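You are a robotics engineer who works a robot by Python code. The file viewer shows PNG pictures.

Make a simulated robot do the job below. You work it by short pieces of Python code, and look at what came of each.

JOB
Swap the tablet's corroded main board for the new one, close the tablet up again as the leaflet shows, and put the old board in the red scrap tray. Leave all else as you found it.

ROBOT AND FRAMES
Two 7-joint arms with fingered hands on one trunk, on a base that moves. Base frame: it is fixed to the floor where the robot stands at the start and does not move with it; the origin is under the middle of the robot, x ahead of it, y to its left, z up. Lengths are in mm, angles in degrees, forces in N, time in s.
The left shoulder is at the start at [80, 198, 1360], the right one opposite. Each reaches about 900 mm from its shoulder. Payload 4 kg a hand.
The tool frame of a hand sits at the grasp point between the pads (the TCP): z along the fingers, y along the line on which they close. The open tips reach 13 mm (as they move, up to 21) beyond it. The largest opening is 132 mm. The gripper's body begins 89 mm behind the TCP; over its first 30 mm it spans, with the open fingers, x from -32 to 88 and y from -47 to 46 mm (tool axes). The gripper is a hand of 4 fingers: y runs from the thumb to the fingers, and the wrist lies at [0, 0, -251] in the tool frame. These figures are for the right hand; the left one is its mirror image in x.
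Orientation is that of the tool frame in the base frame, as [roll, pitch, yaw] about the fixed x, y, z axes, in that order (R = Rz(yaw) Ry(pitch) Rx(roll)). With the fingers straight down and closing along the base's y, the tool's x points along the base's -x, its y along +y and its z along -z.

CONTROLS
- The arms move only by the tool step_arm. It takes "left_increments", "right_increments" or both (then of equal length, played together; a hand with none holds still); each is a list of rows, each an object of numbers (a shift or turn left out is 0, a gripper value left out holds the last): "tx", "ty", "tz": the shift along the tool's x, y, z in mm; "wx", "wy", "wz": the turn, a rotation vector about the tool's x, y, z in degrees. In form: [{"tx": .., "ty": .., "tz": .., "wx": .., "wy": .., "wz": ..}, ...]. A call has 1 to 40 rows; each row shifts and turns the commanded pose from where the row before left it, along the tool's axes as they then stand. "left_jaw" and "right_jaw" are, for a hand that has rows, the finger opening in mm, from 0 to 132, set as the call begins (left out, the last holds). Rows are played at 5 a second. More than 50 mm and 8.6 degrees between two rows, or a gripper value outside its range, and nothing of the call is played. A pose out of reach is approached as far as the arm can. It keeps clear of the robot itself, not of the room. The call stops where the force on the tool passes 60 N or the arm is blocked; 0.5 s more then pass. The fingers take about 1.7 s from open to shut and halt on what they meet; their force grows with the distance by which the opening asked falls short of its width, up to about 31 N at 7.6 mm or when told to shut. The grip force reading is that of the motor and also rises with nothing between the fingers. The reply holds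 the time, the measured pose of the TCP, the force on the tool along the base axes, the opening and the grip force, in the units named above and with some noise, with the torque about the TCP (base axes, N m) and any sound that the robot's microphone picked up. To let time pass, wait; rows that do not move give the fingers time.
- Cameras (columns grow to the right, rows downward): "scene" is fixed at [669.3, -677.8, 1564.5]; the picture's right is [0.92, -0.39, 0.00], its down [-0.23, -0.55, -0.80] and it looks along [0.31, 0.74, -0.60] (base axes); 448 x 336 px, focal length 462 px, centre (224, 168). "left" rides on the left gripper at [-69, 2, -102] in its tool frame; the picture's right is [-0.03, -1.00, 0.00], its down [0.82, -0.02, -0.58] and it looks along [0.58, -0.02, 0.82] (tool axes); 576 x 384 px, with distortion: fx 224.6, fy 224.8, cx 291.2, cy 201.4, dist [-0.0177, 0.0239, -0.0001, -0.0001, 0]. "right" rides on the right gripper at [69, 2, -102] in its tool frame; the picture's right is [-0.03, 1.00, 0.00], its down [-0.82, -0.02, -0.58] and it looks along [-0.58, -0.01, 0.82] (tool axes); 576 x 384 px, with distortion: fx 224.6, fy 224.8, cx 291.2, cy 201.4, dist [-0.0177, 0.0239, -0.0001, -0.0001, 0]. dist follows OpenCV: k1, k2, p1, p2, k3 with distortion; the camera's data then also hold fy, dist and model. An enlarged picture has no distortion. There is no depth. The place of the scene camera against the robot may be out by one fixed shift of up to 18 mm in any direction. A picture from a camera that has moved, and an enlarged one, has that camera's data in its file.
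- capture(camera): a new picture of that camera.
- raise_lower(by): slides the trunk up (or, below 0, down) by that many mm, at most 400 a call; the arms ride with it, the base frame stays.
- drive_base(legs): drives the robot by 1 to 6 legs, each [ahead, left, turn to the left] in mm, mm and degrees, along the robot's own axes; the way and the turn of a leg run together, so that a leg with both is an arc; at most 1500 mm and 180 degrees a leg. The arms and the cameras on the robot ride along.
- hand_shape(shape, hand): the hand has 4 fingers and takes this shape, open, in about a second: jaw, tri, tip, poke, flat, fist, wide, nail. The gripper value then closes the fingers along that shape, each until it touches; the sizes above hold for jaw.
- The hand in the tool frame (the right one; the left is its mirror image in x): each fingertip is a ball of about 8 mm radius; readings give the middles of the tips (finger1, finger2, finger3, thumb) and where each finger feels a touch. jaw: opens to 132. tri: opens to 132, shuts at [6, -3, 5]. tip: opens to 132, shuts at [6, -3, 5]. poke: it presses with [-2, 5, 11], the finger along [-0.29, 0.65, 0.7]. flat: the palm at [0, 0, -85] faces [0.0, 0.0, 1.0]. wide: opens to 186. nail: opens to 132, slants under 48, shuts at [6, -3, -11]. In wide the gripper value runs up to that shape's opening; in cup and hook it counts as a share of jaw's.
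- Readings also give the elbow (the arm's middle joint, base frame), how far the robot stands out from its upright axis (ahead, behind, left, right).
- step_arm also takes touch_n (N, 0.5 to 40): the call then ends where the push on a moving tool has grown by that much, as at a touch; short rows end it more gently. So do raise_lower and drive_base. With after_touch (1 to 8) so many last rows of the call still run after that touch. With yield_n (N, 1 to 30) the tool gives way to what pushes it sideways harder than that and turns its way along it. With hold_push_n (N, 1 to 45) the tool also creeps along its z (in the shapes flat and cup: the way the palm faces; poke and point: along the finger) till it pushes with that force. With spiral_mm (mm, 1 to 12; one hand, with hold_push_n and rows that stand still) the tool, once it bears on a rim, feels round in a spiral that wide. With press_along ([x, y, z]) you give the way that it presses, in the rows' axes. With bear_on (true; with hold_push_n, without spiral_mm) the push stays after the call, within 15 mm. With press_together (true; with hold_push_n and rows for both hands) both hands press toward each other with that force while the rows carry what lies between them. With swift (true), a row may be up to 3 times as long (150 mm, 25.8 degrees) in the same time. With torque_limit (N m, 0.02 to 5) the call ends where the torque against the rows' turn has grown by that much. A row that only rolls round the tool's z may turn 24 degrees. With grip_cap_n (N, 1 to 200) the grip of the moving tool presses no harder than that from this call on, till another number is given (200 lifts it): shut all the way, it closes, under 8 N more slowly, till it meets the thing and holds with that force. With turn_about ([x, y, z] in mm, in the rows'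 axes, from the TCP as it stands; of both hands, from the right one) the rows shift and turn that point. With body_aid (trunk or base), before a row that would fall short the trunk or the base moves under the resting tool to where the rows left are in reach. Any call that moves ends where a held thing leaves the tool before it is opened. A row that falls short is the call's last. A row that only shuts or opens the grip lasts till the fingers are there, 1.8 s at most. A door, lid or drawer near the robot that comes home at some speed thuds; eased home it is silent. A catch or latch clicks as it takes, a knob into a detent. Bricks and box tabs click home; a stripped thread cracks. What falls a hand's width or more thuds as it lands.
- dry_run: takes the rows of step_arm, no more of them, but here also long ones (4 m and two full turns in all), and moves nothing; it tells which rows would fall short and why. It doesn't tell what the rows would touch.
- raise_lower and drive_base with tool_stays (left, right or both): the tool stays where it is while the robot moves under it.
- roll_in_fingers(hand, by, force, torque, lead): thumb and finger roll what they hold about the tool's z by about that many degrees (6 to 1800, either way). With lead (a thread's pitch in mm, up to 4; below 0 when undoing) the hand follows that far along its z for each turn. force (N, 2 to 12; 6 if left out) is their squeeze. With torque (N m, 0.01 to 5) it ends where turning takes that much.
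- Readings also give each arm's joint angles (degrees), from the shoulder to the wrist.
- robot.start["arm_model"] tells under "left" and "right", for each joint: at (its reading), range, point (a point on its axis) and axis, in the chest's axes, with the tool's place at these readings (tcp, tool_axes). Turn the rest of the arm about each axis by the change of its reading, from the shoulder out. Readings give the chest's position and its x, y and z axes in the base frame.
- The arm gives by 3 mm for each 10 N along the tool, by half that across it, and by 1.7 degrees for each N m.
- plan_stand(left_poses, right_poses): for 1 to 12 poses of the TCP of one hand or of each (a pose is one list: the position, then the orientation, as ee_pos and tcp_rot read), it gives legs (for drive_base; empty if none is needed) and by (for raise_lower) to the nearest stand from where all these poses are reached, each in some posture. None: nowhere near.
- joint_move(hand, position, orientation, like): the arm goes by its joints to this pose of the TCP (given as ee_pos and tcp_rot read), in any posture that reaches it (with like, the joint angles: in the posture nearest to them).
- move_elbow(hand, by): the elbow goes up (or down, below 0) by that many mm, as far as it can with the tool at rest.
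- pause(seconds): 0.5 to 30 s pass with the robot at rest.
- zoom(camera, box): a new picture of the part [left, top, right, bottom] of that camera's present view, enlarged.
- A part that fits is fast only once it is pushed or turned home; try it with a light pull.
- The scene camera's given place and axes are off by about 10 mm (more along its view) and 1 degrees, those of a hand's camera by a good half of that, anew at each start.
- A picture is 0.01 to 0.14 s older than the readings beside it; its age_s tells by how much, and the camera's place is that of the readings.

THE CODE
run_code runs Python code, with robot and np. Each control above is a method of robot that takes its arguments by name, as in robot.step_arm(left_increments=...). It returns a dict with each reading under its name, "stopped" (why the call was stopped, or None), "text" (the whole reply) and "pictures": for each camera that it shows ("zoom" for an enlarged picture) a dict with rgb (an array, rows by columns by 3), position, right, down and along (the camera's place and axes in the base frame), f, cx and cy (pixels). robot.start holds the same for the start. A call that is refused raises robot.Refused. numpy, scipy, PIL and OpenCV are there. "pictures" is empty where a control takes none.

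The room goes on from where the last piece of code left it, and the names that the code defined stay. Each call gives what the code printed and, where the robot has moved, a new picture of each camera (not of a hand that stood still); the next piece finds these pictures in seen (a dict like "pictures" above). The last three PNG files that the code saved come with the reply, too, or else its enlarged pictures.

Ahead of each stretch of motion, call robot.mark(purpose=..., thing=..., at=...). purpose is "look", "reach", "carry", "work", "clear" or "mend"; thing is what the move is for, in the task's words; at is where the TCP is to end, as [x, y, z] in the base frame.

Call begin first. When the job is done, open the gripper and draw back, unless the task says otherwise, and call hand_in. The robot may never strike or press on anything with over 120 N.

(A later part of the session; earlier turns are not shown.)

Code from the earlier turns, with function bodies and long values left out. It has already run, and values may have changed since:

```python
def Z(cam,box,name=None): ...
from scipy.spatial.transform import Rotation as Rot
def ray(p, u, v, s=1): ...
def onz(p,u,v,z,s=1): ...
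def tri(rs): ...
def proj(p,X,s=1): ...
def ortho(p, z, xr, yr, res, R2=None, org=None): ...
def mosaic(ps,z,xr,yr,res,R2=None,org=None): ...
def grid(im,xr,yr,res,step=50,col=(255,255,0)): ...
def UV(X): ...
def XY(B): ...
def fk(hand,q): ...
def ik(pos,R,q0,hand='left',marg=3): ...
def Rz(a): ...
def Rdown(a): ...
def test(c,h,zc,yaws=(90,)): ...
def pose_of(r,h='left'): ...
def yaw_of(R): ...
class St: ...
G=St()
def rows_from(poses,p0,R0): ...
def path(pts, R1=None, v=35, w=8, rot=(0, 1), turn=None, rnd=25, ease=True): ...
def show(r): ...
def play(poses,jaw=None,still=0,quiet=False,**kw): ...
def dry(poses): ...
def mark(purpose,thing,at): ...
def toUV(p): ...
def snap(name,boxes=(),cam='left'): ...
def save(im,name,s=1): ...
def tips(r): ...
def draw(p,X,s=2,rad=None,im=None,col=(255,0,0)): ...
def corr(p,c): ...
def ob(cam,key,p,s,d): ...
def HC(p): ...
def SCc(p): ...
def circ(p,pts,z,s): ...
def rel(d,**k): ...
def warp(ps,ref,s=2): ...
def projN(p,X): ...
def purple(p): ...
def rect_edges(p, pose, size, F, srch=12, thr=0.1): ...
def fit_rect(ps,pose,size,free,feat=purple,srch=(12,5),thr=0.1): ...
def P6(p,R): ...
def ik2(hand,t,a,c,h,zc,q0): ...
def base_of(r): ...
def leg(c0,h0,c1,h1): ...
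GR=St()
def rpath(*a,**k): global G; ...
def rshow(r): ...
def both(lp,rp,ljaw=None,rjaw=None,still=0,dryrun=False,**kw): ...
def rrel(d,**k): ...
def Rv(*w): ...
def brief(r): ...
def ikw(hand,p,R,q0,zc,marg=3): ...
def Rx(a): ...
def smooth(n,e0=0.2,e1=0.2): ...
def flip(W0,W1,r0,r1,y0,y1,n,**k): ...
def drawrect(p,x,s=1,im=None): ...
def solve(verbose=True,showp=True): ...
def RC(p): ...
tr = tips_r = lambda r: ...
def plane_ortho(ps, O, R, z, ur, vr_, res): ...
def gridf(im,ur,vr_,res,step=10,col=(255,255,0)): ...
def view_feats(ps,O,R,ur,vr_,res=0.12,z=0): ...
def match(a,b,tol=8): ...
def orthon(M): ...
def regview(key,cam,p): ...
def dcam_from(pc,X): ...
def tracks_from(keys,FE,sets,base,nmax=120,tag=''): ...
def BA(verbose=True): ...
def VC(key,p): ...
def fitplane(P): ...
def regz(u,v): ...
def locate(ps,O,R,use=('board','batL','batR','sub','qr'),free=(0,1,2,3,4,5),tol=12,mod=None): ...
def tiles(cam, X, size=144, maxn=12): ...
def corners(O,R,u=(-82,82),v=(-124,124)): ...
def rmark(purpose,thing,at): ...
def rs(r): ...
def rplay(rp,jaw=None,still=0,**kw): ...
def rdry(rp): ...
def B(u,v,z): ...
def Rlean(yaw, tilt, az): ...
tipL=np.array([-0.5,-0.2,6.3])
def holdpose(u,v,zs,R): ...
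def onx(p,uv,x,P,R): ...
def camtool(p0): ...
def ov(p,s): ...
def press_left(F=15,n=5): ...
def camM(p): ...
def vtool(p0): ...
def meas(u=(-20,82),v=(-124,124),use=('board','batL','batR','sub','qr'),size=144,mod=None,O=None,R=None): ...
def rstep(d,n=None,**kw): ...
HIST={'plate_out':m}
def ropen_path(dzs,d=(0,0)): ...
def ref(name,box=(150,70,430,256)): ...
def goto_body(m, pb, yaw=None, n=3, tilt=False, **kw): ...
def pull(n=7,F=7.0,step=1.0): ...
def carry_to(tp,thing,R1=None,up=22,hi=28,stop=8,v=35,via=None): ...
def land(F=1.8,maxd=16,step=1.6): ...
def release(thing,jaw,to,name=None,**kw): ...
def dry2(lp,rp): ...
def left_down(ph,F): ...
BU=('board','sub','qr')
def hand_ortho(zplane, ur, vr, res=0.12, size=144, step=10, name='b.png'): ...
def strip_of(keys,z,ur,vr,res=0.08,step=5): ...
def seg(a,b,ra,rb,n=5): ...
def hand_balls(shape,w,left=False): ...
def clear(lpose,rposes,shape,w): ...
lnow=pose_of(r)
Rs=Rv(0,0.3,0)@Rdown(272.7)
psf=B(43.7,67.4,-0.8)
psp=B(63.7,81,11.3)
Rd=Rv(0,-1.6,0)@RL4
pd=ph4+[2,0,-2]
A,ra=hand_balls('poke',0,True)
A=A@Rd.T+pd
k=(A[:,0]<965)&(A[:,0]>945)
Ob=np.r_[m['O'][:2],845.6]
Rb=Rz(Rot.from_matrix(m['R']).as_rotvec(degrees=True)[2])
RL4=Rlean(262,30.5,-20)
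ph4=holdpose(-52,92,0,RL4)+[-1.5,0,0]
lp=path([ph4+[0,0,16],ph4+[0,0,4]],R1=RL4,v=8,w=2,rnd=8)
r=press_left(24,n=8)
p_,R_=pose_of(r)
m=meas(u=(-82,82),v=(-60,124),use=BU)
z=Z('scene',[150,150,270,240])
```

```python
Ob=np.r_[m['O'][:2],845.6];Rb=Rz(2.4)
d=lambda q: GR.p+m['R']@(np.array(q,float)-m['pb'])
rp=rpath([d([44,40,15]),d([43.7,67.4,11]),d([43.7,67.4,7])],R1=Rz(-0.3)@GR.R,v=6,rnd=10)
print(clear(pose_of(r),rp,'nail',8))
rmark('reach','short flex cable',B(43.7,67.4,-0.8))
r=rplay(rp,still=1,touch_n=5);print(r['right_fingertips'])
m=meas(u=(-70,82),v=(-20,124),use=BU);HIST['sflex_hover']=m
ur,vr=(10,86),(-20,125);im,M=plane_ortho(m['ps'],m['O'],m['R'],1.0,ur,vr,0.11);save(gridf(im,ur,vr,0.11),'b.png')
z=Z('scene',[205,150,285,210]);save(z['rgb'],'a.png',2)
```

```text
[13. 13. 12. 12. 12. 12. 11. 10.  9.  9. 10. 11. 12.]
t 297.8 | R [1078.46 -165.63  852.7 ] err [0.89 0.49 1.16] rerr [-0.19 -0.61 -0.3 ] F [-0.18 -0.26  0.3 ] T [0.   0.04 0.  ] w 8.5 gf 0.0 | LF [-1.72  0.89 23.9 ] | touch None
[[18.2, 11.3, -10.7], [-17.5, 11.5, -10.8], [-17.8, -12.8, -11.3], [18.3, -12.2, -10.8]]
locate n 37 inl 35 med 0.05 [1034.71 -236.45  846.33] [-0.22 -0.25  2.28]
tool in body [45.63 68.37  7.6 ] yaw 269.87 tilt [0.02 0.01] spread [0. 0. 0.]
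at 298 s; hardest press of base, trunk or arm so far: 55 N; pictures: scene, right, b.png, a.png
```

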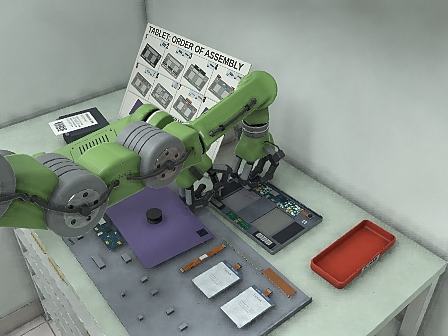

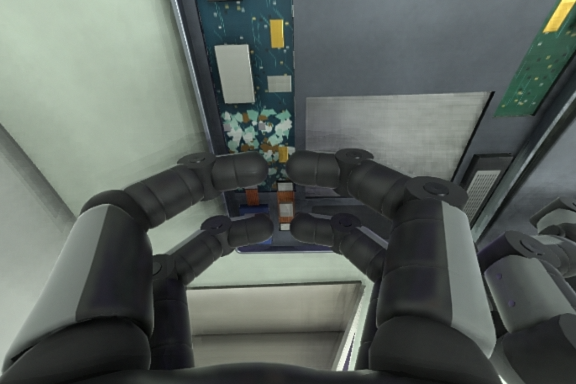

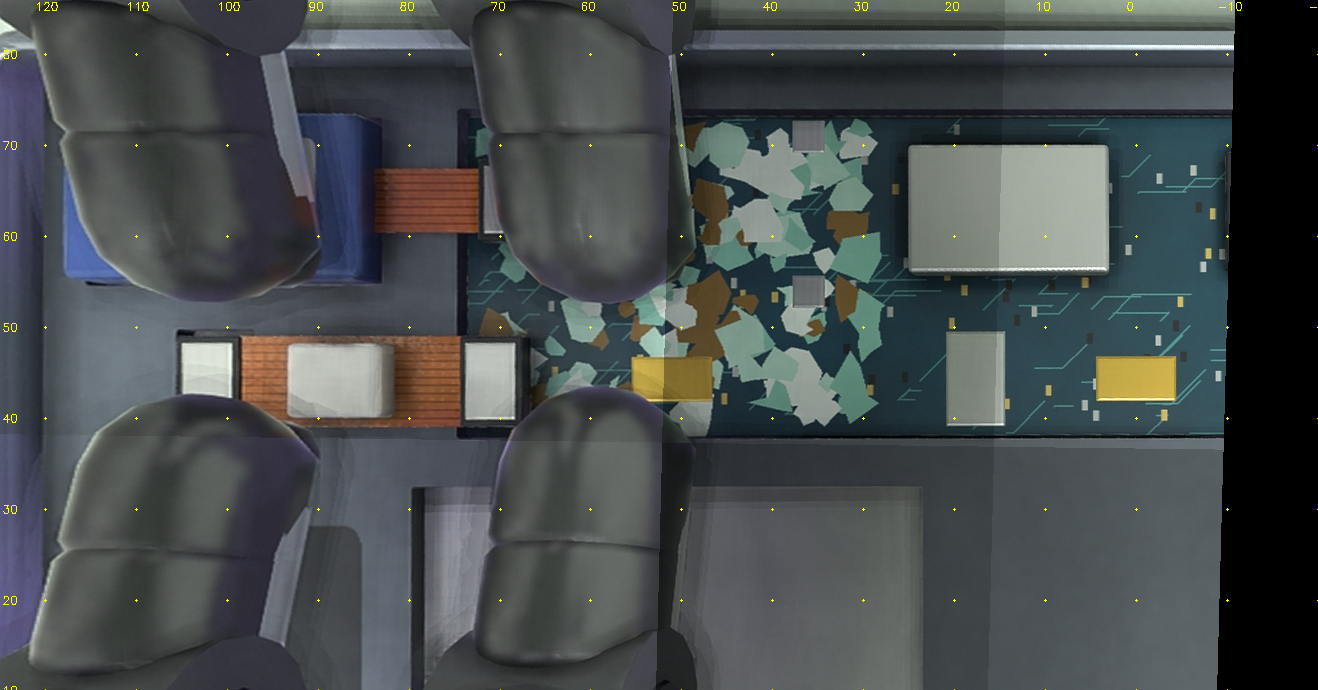

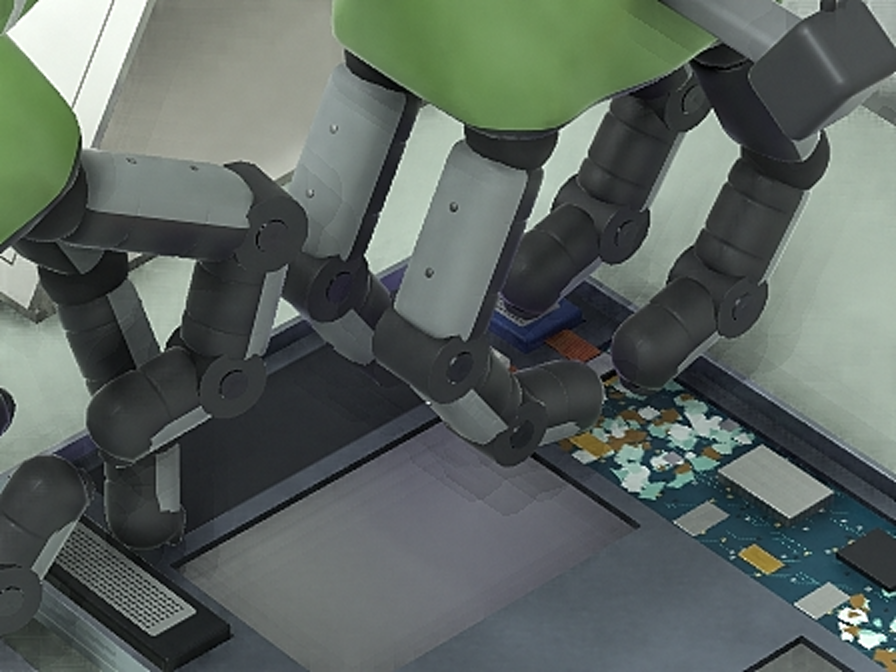

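```python
rp=goto_body(m,[43.7,61.3,2.5],270.0,n=2)
r=rplay(rp,still=1)
m=meas(u=(-70,82),v=(-20,124),use=BU)
rp=goto_body(m,[43.7,61.3,-0.9],270.0,n=2)
r=rplay(rp,still=2,touch_n=2.5);print(r['right_fingertips'])
m=meas(u=(-70,82),v=(-20,124),use=BU)
z=Z('right',[220,165,340,245]);save(z['rgb'],'b.png',1.8)
```

```text
t 298.9 | R [1075.72 -173.27  847.3 ] err [-0.22  0.    0.84] rerr [-0.19 -0.61 -0.43] F [-0.24  0.27  0.7 ] T [ 0.   -0.02  0.01] w 8.5 gf 0.1 | LF [-2.55  0.91 24.6 ] | touch None
locate n 30 inl 27 med 0.05 [1035.95 -235.14  845.49] [-0.4   0.31  2.74]
tool in body [43.   60.73  3.34] yaw 269.51 tilt [0.56 0.2 ] spread [0. 0. 0.]
t 299.8 | R [1076.61 -173.42  844.4 ] err [ 0.02 -0.71  2.19] rerr [-0.08 -0.7  -0.62] F [ 0.39 -0.01  1.47] T [ 0.04 -0.02 -0.02] w 8.6 gf 0.1 | LF [-1.81 -0.36 23.25] | touch [None, None, [-23.2, -11.2, -3.7], None]
[[18.2, 11.3, -10.7], [-17.5, 11.5, -10.8], [-17.8, -12.8, -11.3], [18.3, -12.2, -10.8]]
locate n 37 inl 34 med 0.07 [1034.7  -235.21  845.29] [-0.11 -0.08  2.46]
tool in body [44.31 61.45 -0.9 ] yaw 270.23 tilt [ 0.23 -0.04] spread [0. 0. 0.]
at 300 s; hardest press of base, trunk or arm so far: 55 N; pictures: scene, right, b.png
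```

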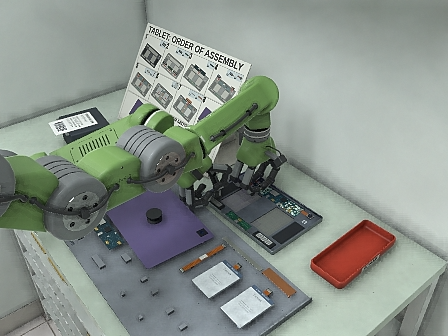

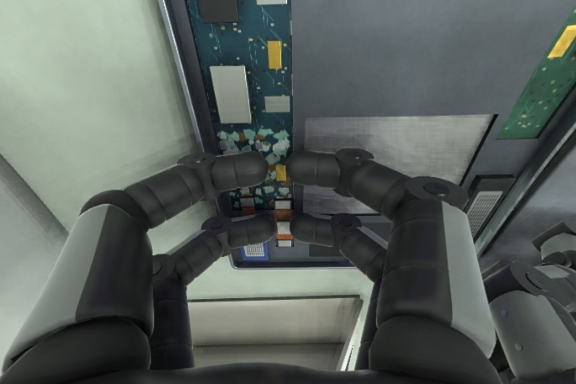

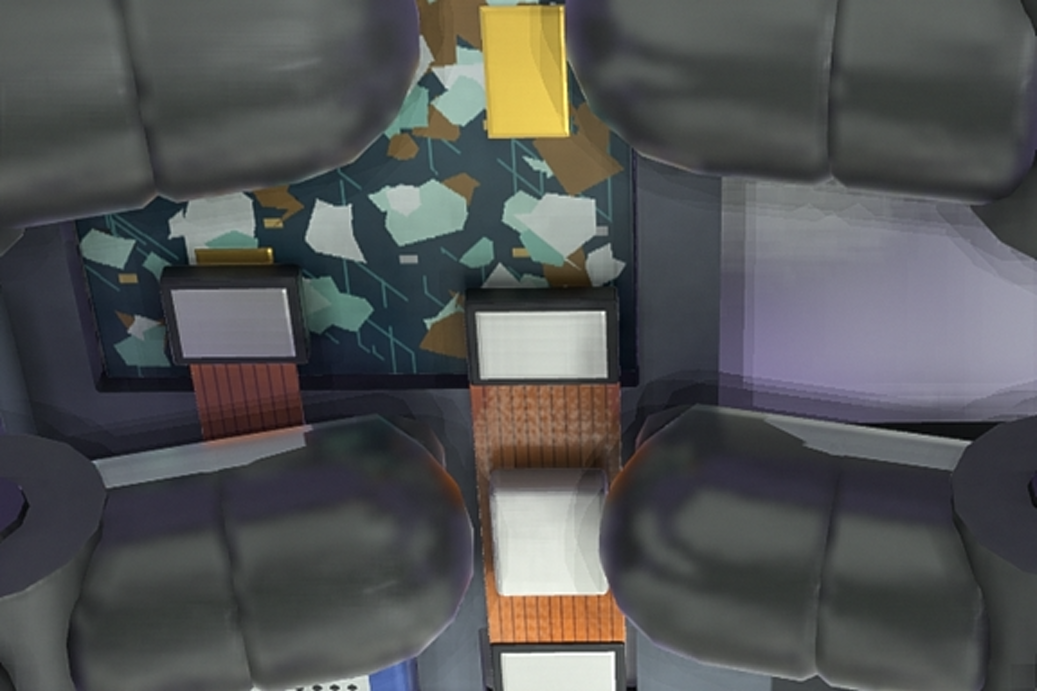

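```python
r=rplay([(GR.p+m['R']@[-0.3,-1.6,0.2],GR.R)],still=2)
m=meas(u=(-70,82),v=(-20,124),use=BU)
if r.get('right_touch') is None and -1.8<m['pb'][2]<-0.2:
    r=rplay([],jaw=0,still=4,grip_cap_n=15);print(r['right_fingertips'])
    m=meas(u=(-70,82),v=(-20,124),use=BU)
z=Z('right',[220,165,340,245]);save(z['rgb'],'b.png',1.8)
```

```text
t 300.5 | R [1076.29 -172.71  844.5 ] err [-0.07  1.61  2.09] rerr [-0.18 -0.61 -0.62] F [-0.46  0.1   0.1 ] T [ 0.01 -0.03  0.01] w 8.3 gf 0.1 | LF [-1.95 -0.48 23.86] | touch None
locate n 47 inl 44 med 0.04 [1035.8  -237.28  844.88] [-0.11 -0.    2.55]
tool in body [43.56 60.17 -0.82] yaw 270.18 tilt [ 0.27 -0.02] spread [0. 0. 0.]
t 301.7 | R [1076.41 -172.64  844.7 ] err [0.05 1.68 2.29] rerr [-0.18 -0.61 -0.62] F [ 0.23 -0.47  0.11] T [0.   0.   0.02] w 0.0 gf 15.2 | LF [-2.07  0.14 23.84] | touch [None, [-21.7, 3.6, -3.7], [-22.3, -2.8, -3.5], None]
[[18.0, 4.2, -11.9], [-18.2, 8.9, -9.8], [-17.9, -9.1, -9.6], [18.2, -6.3, -12.0]]
locate n 35 inl 33 med 0.04 [1035.85 -237.21  844.89] [-0.19  0.11  2.62]
tool in body [43.68 60.22 -0.39] yaw 270.09 tilt [0.39 0.04] spread [0. 0. 0.]
at 302 s; hardest press of base, trunk or arm so far: 55 N; pictures: scene, right, b.png
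```

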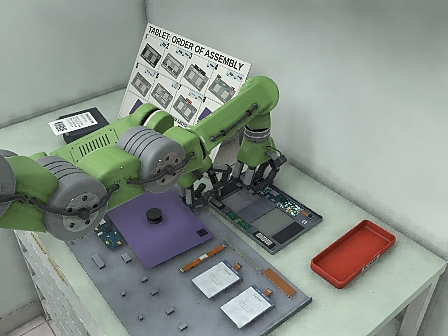

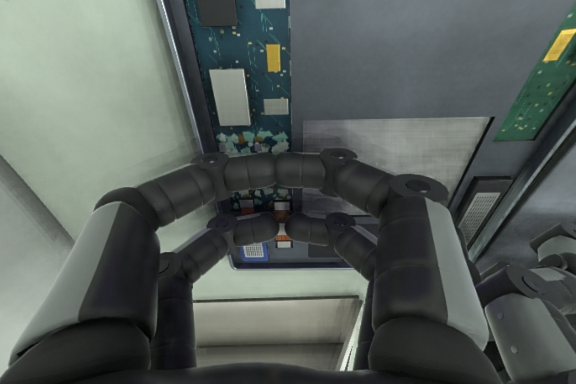

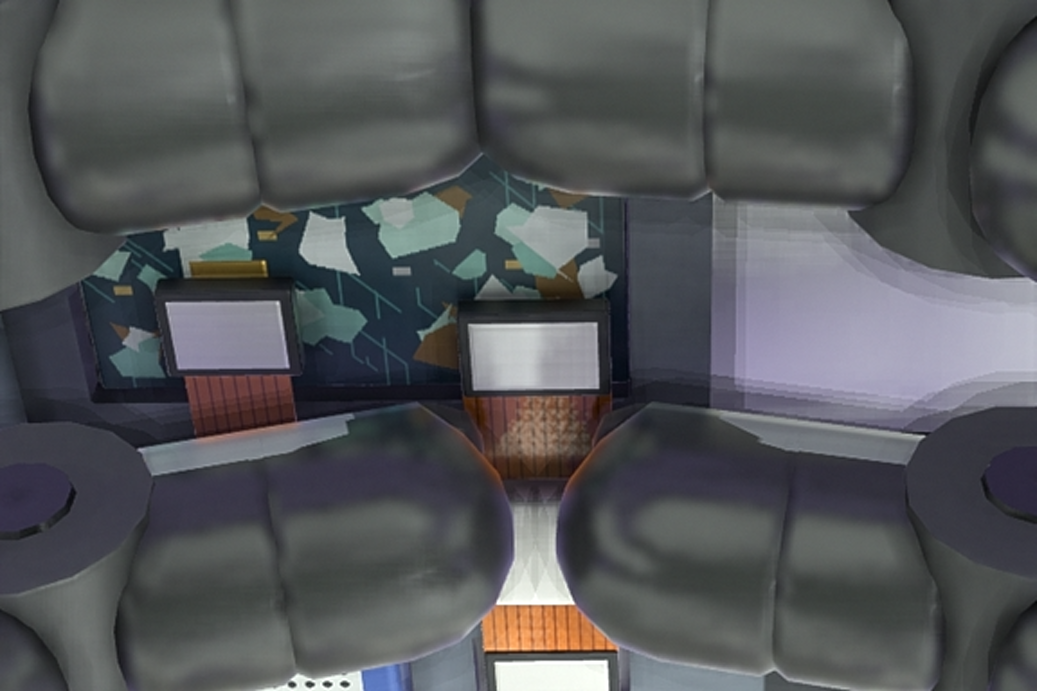

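```python
ref('sflex_seated',(200,150,360,256));HIST['sflex_grip']=m
rmark('work','pull the short flex off its connectors',GR.p+[0,0,8])
r=rplay([(GR.p+[0,0,1.0*i],GR.R) for i in range(1,9)],still=1);print(r['right_fingertips'])
z=Z('right',[220,165,340,245]);save(z['rgb'],'b.png',1.8)
z=Z('left',[380,120,500,200]);save(z['rgb'],'a.png',1.8)
```

```text
t 303.7 | R [1075.87 -173.84  851.7 ] err [-0.49  0.48  1.29] rerr [-0.18 -0.61 -0.62] F [-1.1   0.51  0.6 ] T [-0.02 -0.    0.01] w 0.0 gf 15.0 | LF [-1.55 -0.71 23.4 ] | touch [None, [-21.9, 4.7, -3.0], [-21.8, -3.0, -3.2], None]
   ! heard: pop
[[18.0, 4.2, -11.9], [-18.2, 8.9, -9.8], [-17.9, -9.1, -9.6], [18.2, -6.3, -12.0]]
at 304 s; hardest press of base, trunk or arm so far: 55 N; pictures: scene, right, b.png, a.png
```

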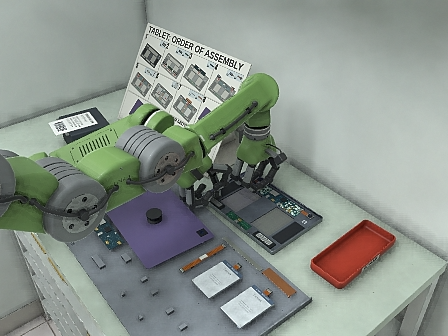

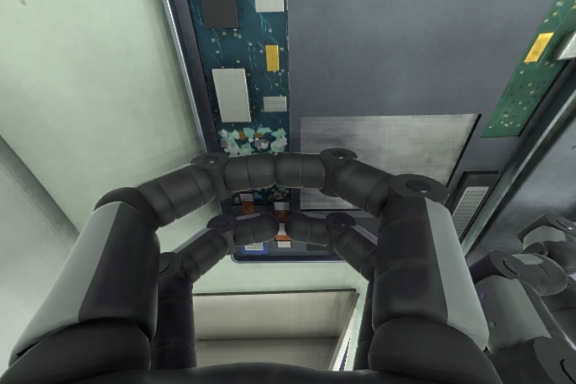

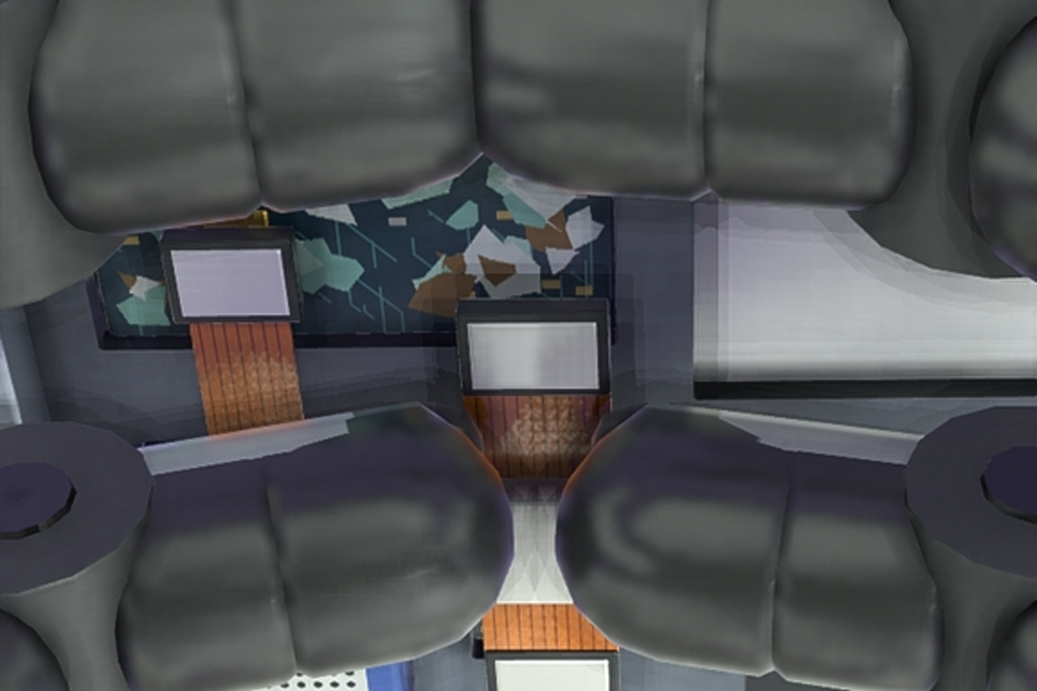

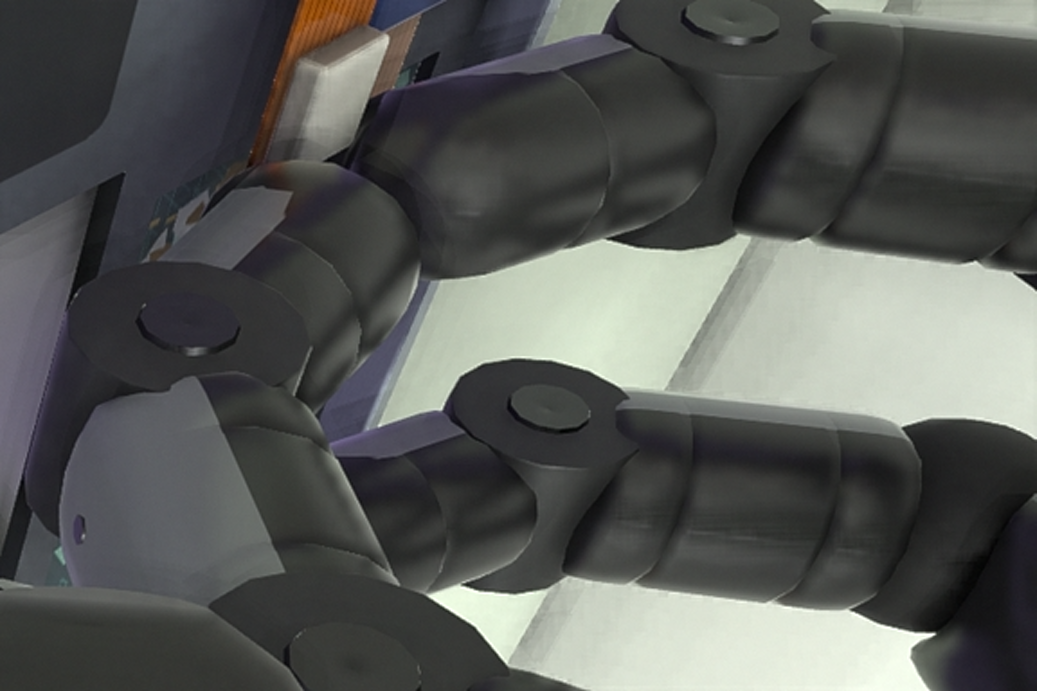

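```python
R270=Rv(0,0.3,0)@Rdown(270.6)
def try_to(tp,R1,via=None):
    tp=np.array(tp,float)
    rp=rpath([B(44,20,12),B(20,-30,40),np.r_[tp[:2],885],tp],R1=R1,v=40,rnd=25)
    return robot.dry_run(right_increments=rows_from(rp,GR.p,GR.R))['text'].split('\n')[0][:200]
for tp,R1 in [([746,-335,843],R270),([746,-400,843],R270),([746,-455,843],R270),([750,-320,856],R270),([765,-320,843],Rdown(180)),([770,-420,843],Rdown(180))]:
    print(tp,try_to(tp,R1))
save(robot.capture(camera='scene')['pictures']['scene']['rgb'],'a.png',2)
```

```text
[746, -335, 843] right hand would fall short: row 11, 12, 13 (row 11: the arm would meet the robot's body; short by 8.0 mm and 0.0 degrees; the last pose is in reach with the trunk moved by 50.0 mm; with body_aid the 
[746, -400, 843] right hand would fall short: row 12, 13, 14 (row 12: the arm would meet the robot's body; short by 18.0 mm and 0.0 degrees; the last pose is in reach with the trunk moved by 50.0 mm; with body_aid the
[746, -455, 843] every row is in reach
[750, -320, 856] right hand would fall short: row 12, 13 (row 12: the arm would meet the robot's body; short by 36.0 mm and 0.0 degrees; the last pose is in reach with the trunk moved by 50.0 mm; with body_aid the rob
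[765, -320, 843] right hand would fall short: row 12, 13 (row 12: the arm would meet the robot's body; short by 4.0 mm and 1.0 degrees; the last pose is in reach with the trunk moved by 50.0 mm; with body_aid the robo
[770, -420, 843] right hand would fall short: row 13 (row 13: the arm would meet the robot's body; short by 19.0 mm and 4.0 degrees; another posture of the arm reaches the last pose; with body_aid the robot looks for
at 304 s; hardest press of base, trunk or arm so far: 55 N; pictures: scene, a.png
```

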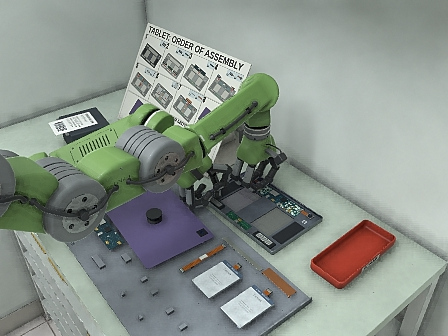

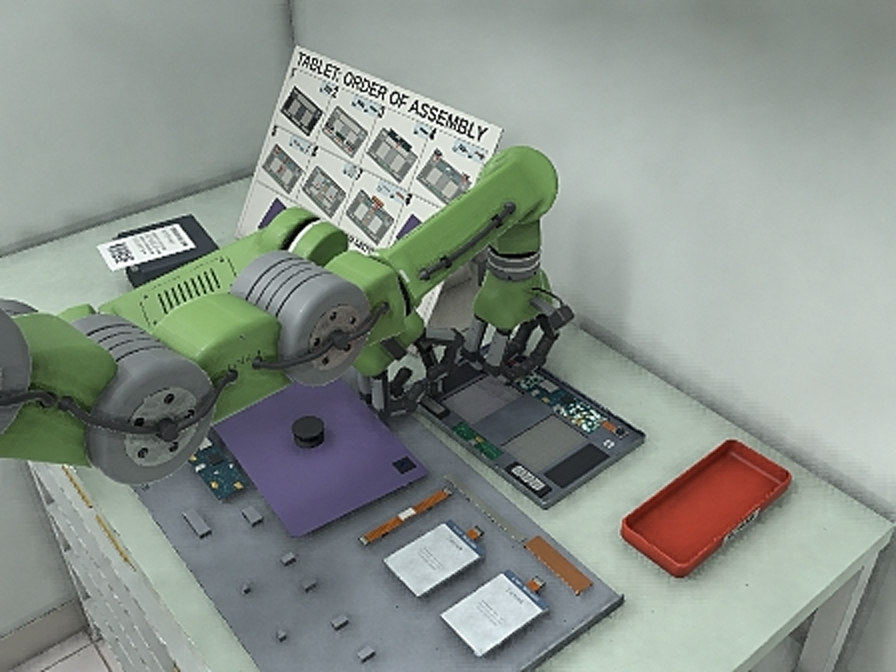

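```python
X=[[a,b,842] for a in (780,1220) for b in (-330,-680)]
fs,tsS=tiles('scene',X,size=112);pss=[SCc(t) for t in tsS];print(len(pss))
ur,vr=(760,1240),(-700,-230)
im,M=plane_ortho(pss,np.zeros(3),np.eye(3),841,ur,vr,0.5);save(gridf(im,ur,vr,0.5,step=50),'a.png')
im,M=plane_ortho(pss,np.zeros(3),np.eye(3),865,ur,vr,0.5);save(gridf(im,ur,vr,0.5,step=50),'b.png')
```

```text
6
at 304 s; hardest press of base, trunk or arm so far: 55 N; pictures: a.png, b.png
```

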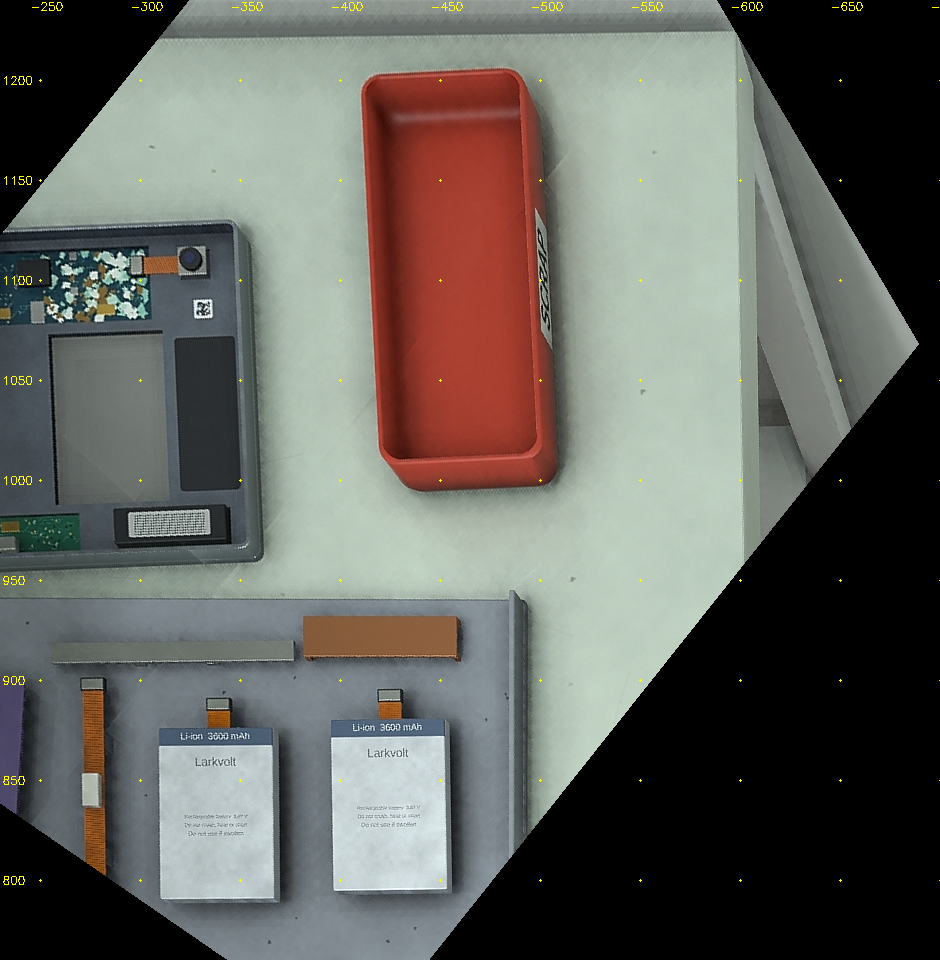

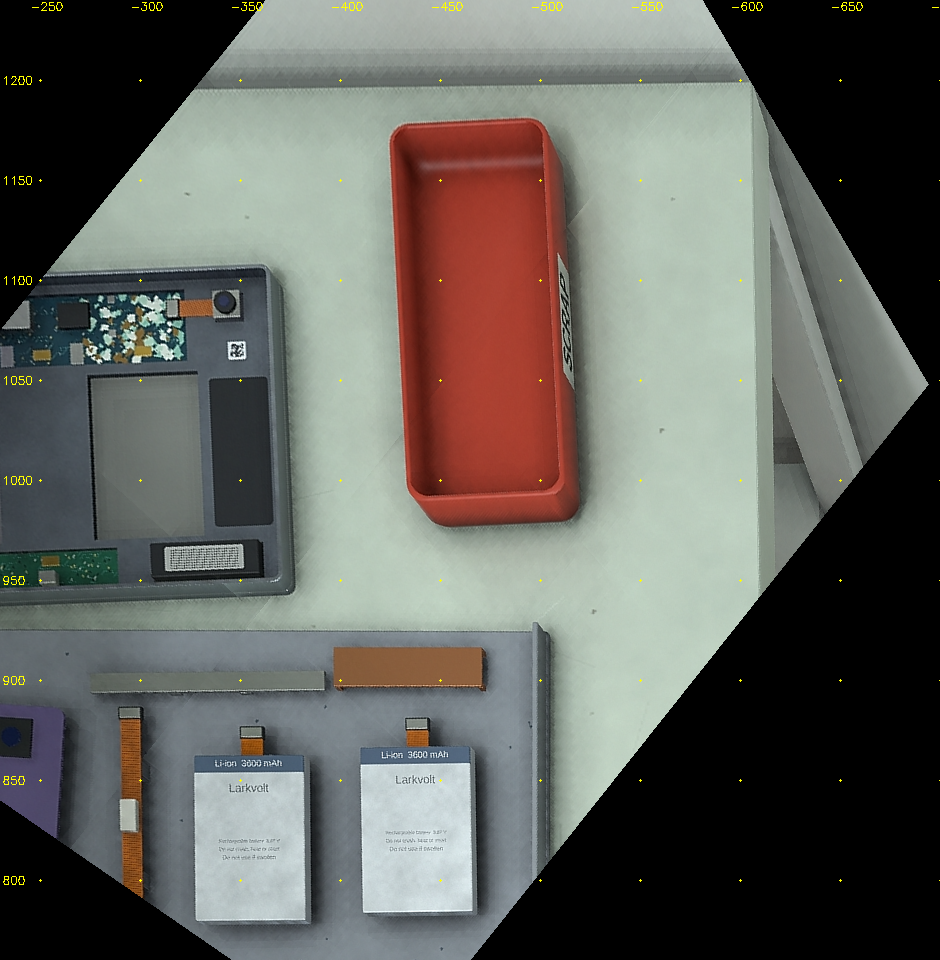

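```python
tp=B(-37,-77,-0.9)
rp=rpath([B(45,58,13),B(44,15,17),B(-37,-77,20),tp+[0,0,7]],v=25,rnd=15)
print(clear(pose_of(r),rp,'nail',2))
if rdry(rp):
    rmark('carry','short flex to the empty battery bay',tp)
    r=rplay(rp)
    if not r['stopped']: r=land(F=1.5,maxd=13,step=1.3)
m=meas(u=(-82,82),v=(-124,30),use=BU)
ur,vr=(-70,40),(-125,10);im,M=plane_ortho(m['ps'],m['O'],m['R'],0.0,ur,vr,0.12);save(gridf(im,ur,vr,0.12),'b.png')
```

```text
[  9.  10.  23.  34.  49.  67.  86. 104. 110. 109.]
10 every row is in reach
t 306.1 | R [1000.44 -314.49  853.6 ] err [0.14 1.21 1.9 ] rerr [-0.18 -0.61 -0.62] F [-0.19 -0.67 -0.2 ] T [0.02 0.03 0.03] w 0.0 gf 15.3 | LF [-2.45 -0.98 23.3 ] | touch [None, [-21.7, 4.0, -2.9], [-22.6, -3.4, -2.9], None]
t 308.4 | R [ 998.09 -315.5   844.2 ] err [0. 0. 0.] rerr [-0.08 -0.6  -0.62] F [ 1.31 -0.15  0.4 ] T [ 0.03  0.04 -0.01] w 0.0 gf 14.5 | LF [-1.19 -0.19 24.1 ] | touch [None, [-22.3, 4.0, -3.5], [-22.0, -3.1, -3.3], None]
   ! stopped in row 9 (right hand): the force on the tool changed by as much as was asked; the commanded pose now lies on the row's line, as far along as the tool got
[[18.0, 4.2, -11.9], [-17.9, 9.1, -11.0], [-17.9, -9.1, -9.6], [18.2, -6.3, -12.0]]
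locate n 266 inl 258 med 0.02 [1035.22 -236.52  845.09] [ 0.16 -0.13  2.32]
tool in body [-39.61 -78.44  -1.48] yaw 270.37 tilt [ 0.12 -0.33] spread [0. 0. 0.]
at 308 s; hardest press of base, trunk or arm so far: 55 N; pictures: scene, right, b.png
```

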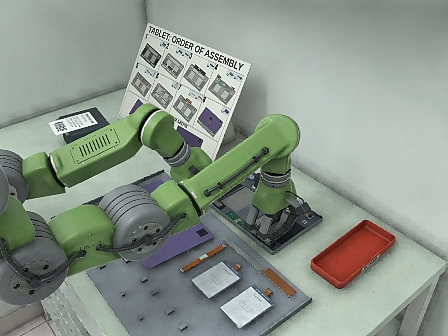

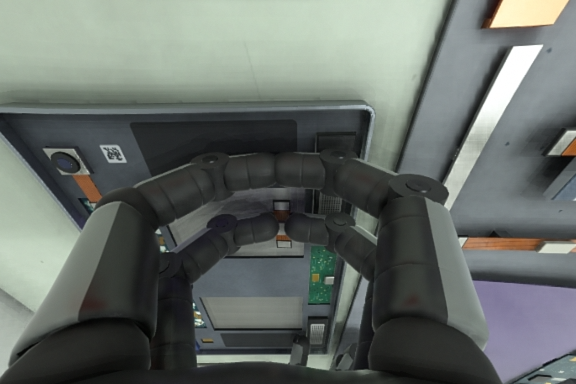

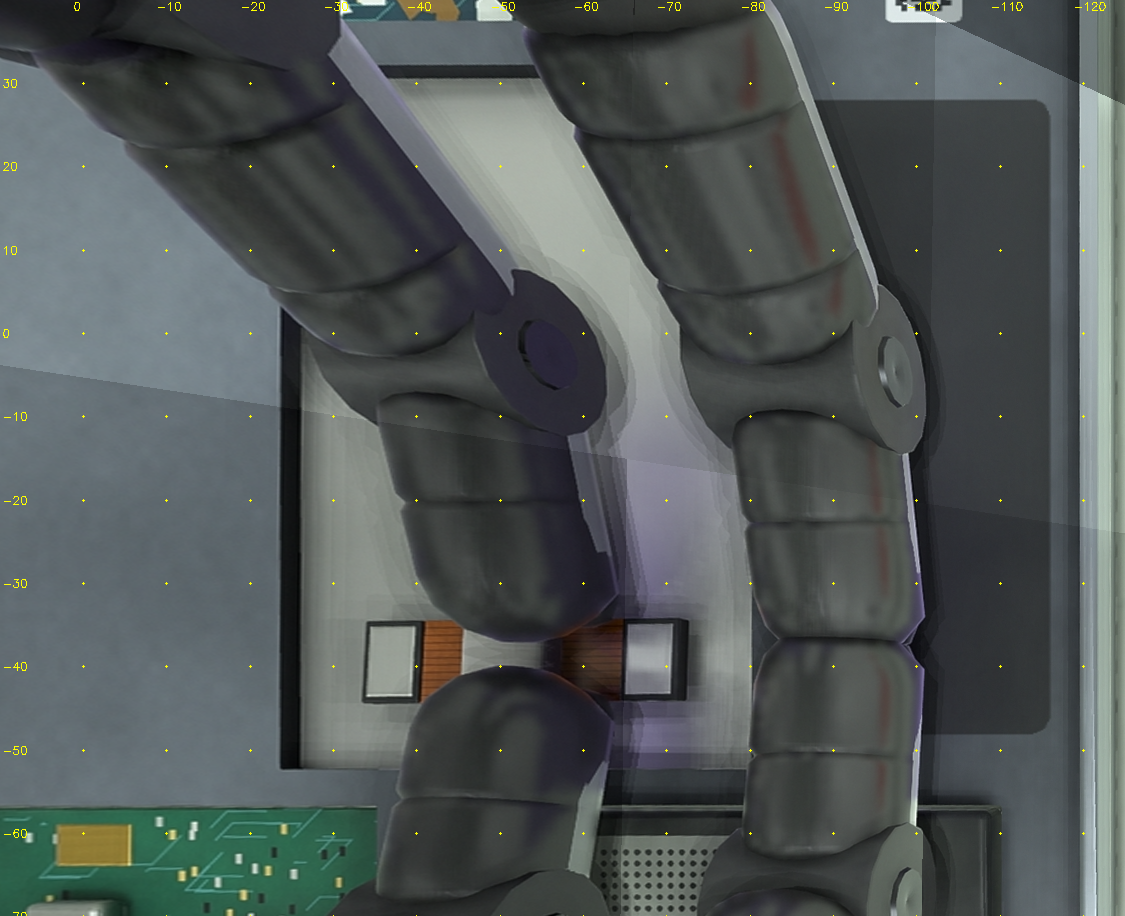

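```python
r=release('short flex',10,Rb@[45,30,40],'sflex')
z=Z('scene',[240,205,300,250]);save(z['rgb'],'a.png',1.5)
r=robot.hand_shape(shape='jaw',hand='right');G.last=r
psp=B(63.7,81,16.5)
rp=rpath([B(45,0,38),B(63,45,33),psp+[0,0,10]],v=16,rnd=20)
print(len(rp),clear(pose_of(r),rp,'jaw',8),clear(pose_of(r),rp,'jaw',100))
rdry(rp)
```

```text
t 310.9 | R [1043.37 -282.81  885.2 ] err [1.58 0.83 1.  ] rerr [-0.19 -0.51 -0.62] F [0.38 0.62 0.5 ] T [-0.01 -0.02  0.02] w 9.7 gf 0.1 | LF [-2.06  0.05 23.3 ] | touch None
12 [76. 70. 60. 50. 42. 35. 30. 28. 27. 29. 31. 30.] [79. 72. 60. 47. 35. 23. 12.  4.  1.  3.  5.  4.]
12 every row is in reach
at 312 s; hardest press of base, trunk or arm so far: 55 N; pictures: scene, right, a.png
```

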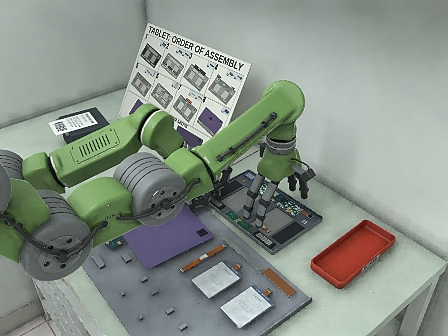

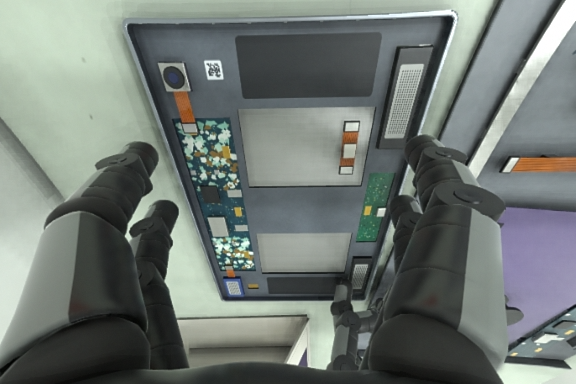

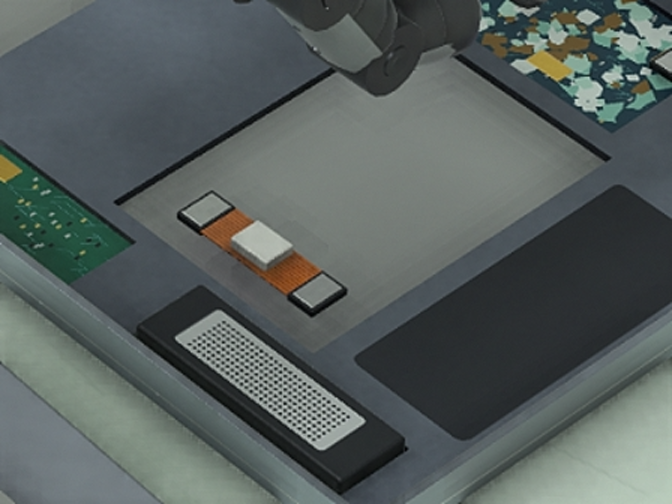

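```python
m=meas(u=(-82,82),v=(-124,124),use=BU);HIST['overview1']=m
Ob=np.r_[m['O'][:2],845.6];Rb=Rz(2.35)
rmark('reach','blue speaker',psp)
r=rplay(rp,jaw=7,still=1);print(r['right_fingertips'])
m=meas(u=(0,82),v=(-10,124),use=BU);HIST['spk_hover']=m
ur,vr=(20,90),(0,125);im,M=plane_ortho(m['ps'],m['O'],m['R'],3.0,ur,vr,0.1);save(gridf(im,ur,vr,0.1),'b.png')
z=Z('scene',[222,152,282,197]);save(z['rgb'],'a.png',2)
save(robot.capture(camera='left')['pictures']['left']['rgb'],'c.png',2)
```

```text
locate n 666 inl 506 med 0.14 [1035.89 -237.31  845.61] [0.25 0.33 2.56]
tool in body [  4.16 -46.92  39.68] yaw 270.10 tilt [ 0.61 -0.55] spread [0. 0. 0.]
t 315.0 | R [1096.15 -153.1   872.3 ] err [1.85 0.52 0.2 ] rerr [-0.18 -0.61 -0.62] F [ 0.21 -0.37  0.1 ] T [ 0.02 -0.01  0.02] w 7.4 gf 0.1 | LF [-1.01 -0.65 23.5 ] | touch None
[[17.8, 9.9, 5.0], [-18.2, 10.3, 4.7], [-18.1, -10.8, 5.5], [19.2, -12.0, 5.1]]
locate n 46 inl 43 med 0.06 [1035.92 -237.97  844.38] [ 0.36 -0.57  2.68]
tool in body [64.69 80.4  25.27] yaw 270.05 tilt [-0.29 -0.62] spread [0. 0. 0.]
at 315 s; hardest press of base, trunk or arm so far: 55 N; pictures: scene, right, b.png, a.png, c.png
```

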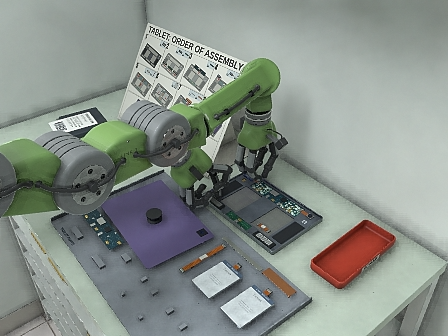

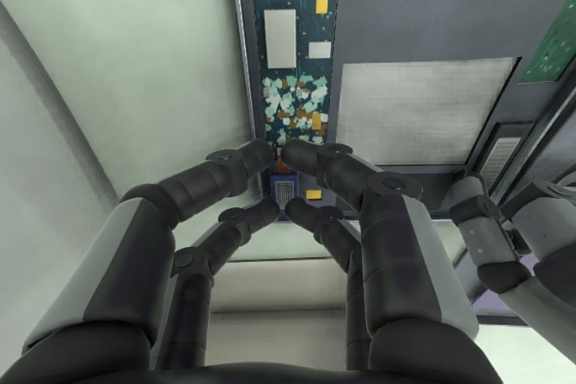

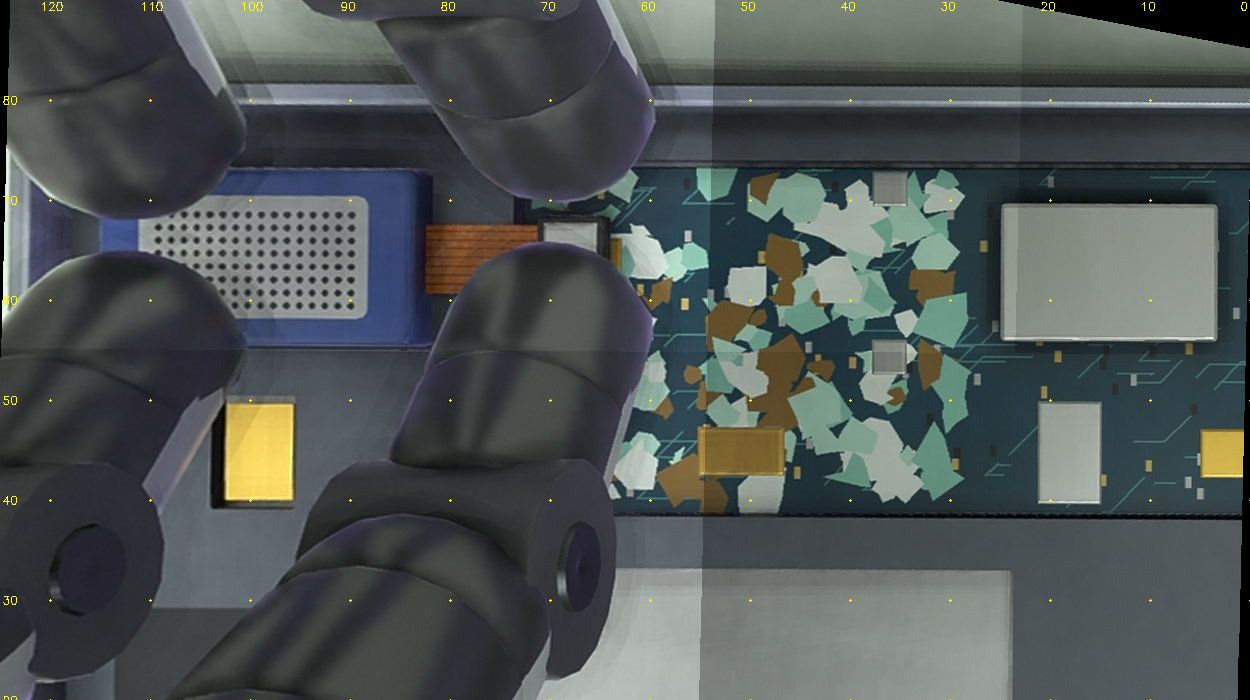

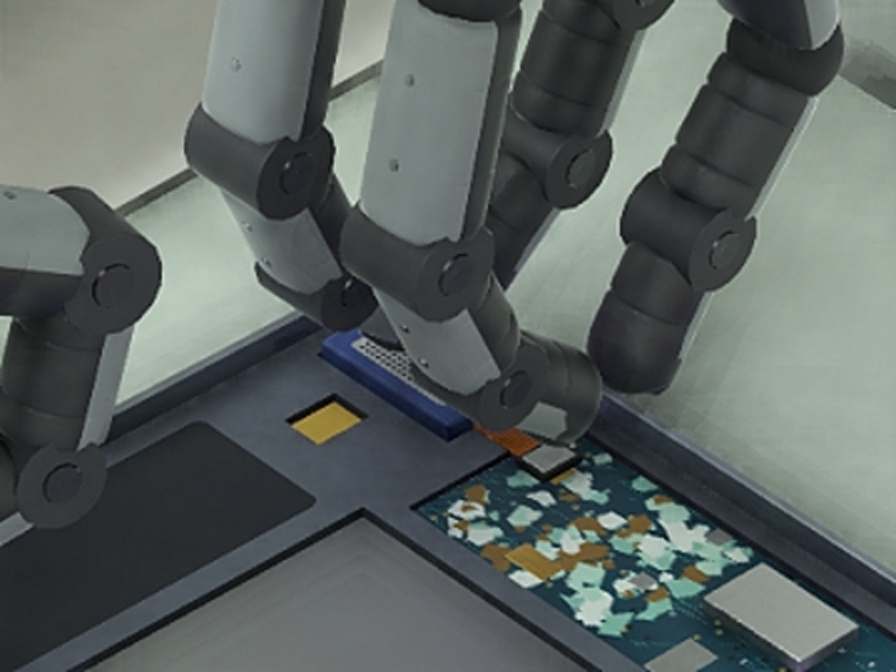

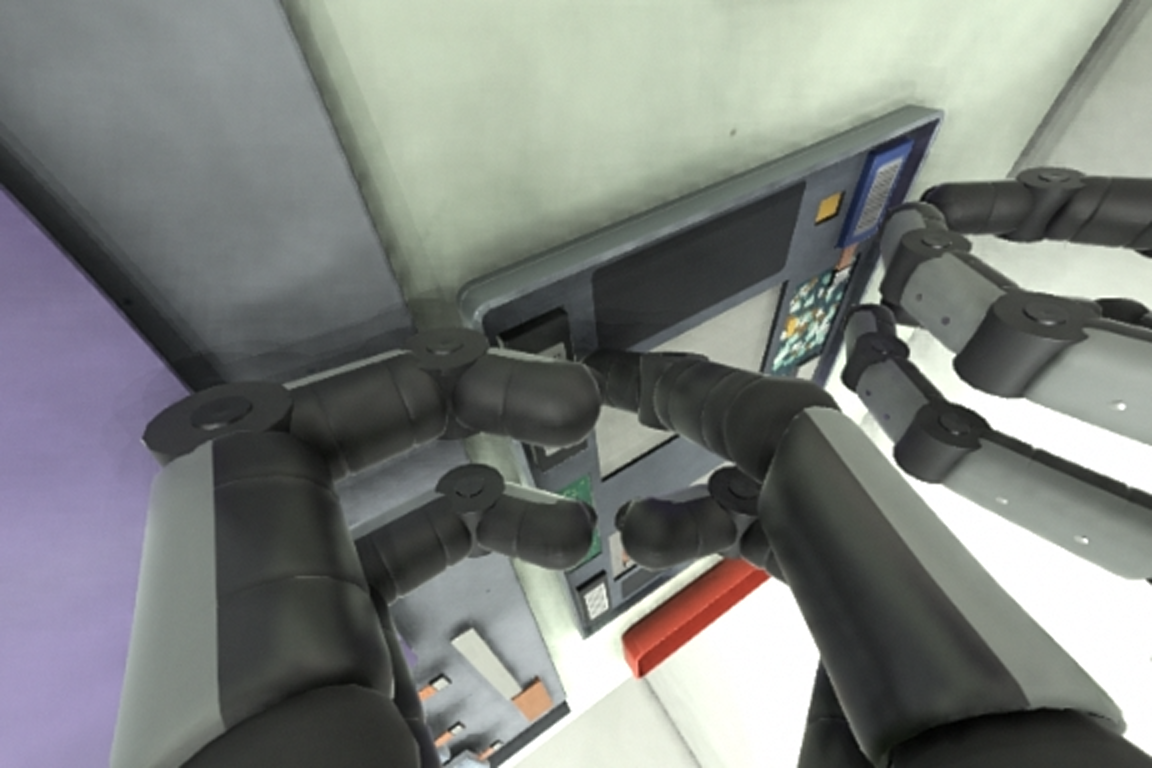

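```python
zt=toUV(Z('right',[200,125,380,245]));p=RC(zt);P,Rt=vtool(zt)
T=np.array(r['right_fingertips'])@Rt.T+P
im=draw(p,T,s=2,rad=8);save(im,'a.png')
zl=toUV(Z('left',[430,70,550,150]));save(zl['rgb'],'b.png',2)
```

```text
at 315 s; hardest press of base, trunk or arm so far: 55 N; pictures: a.png, b.png
```

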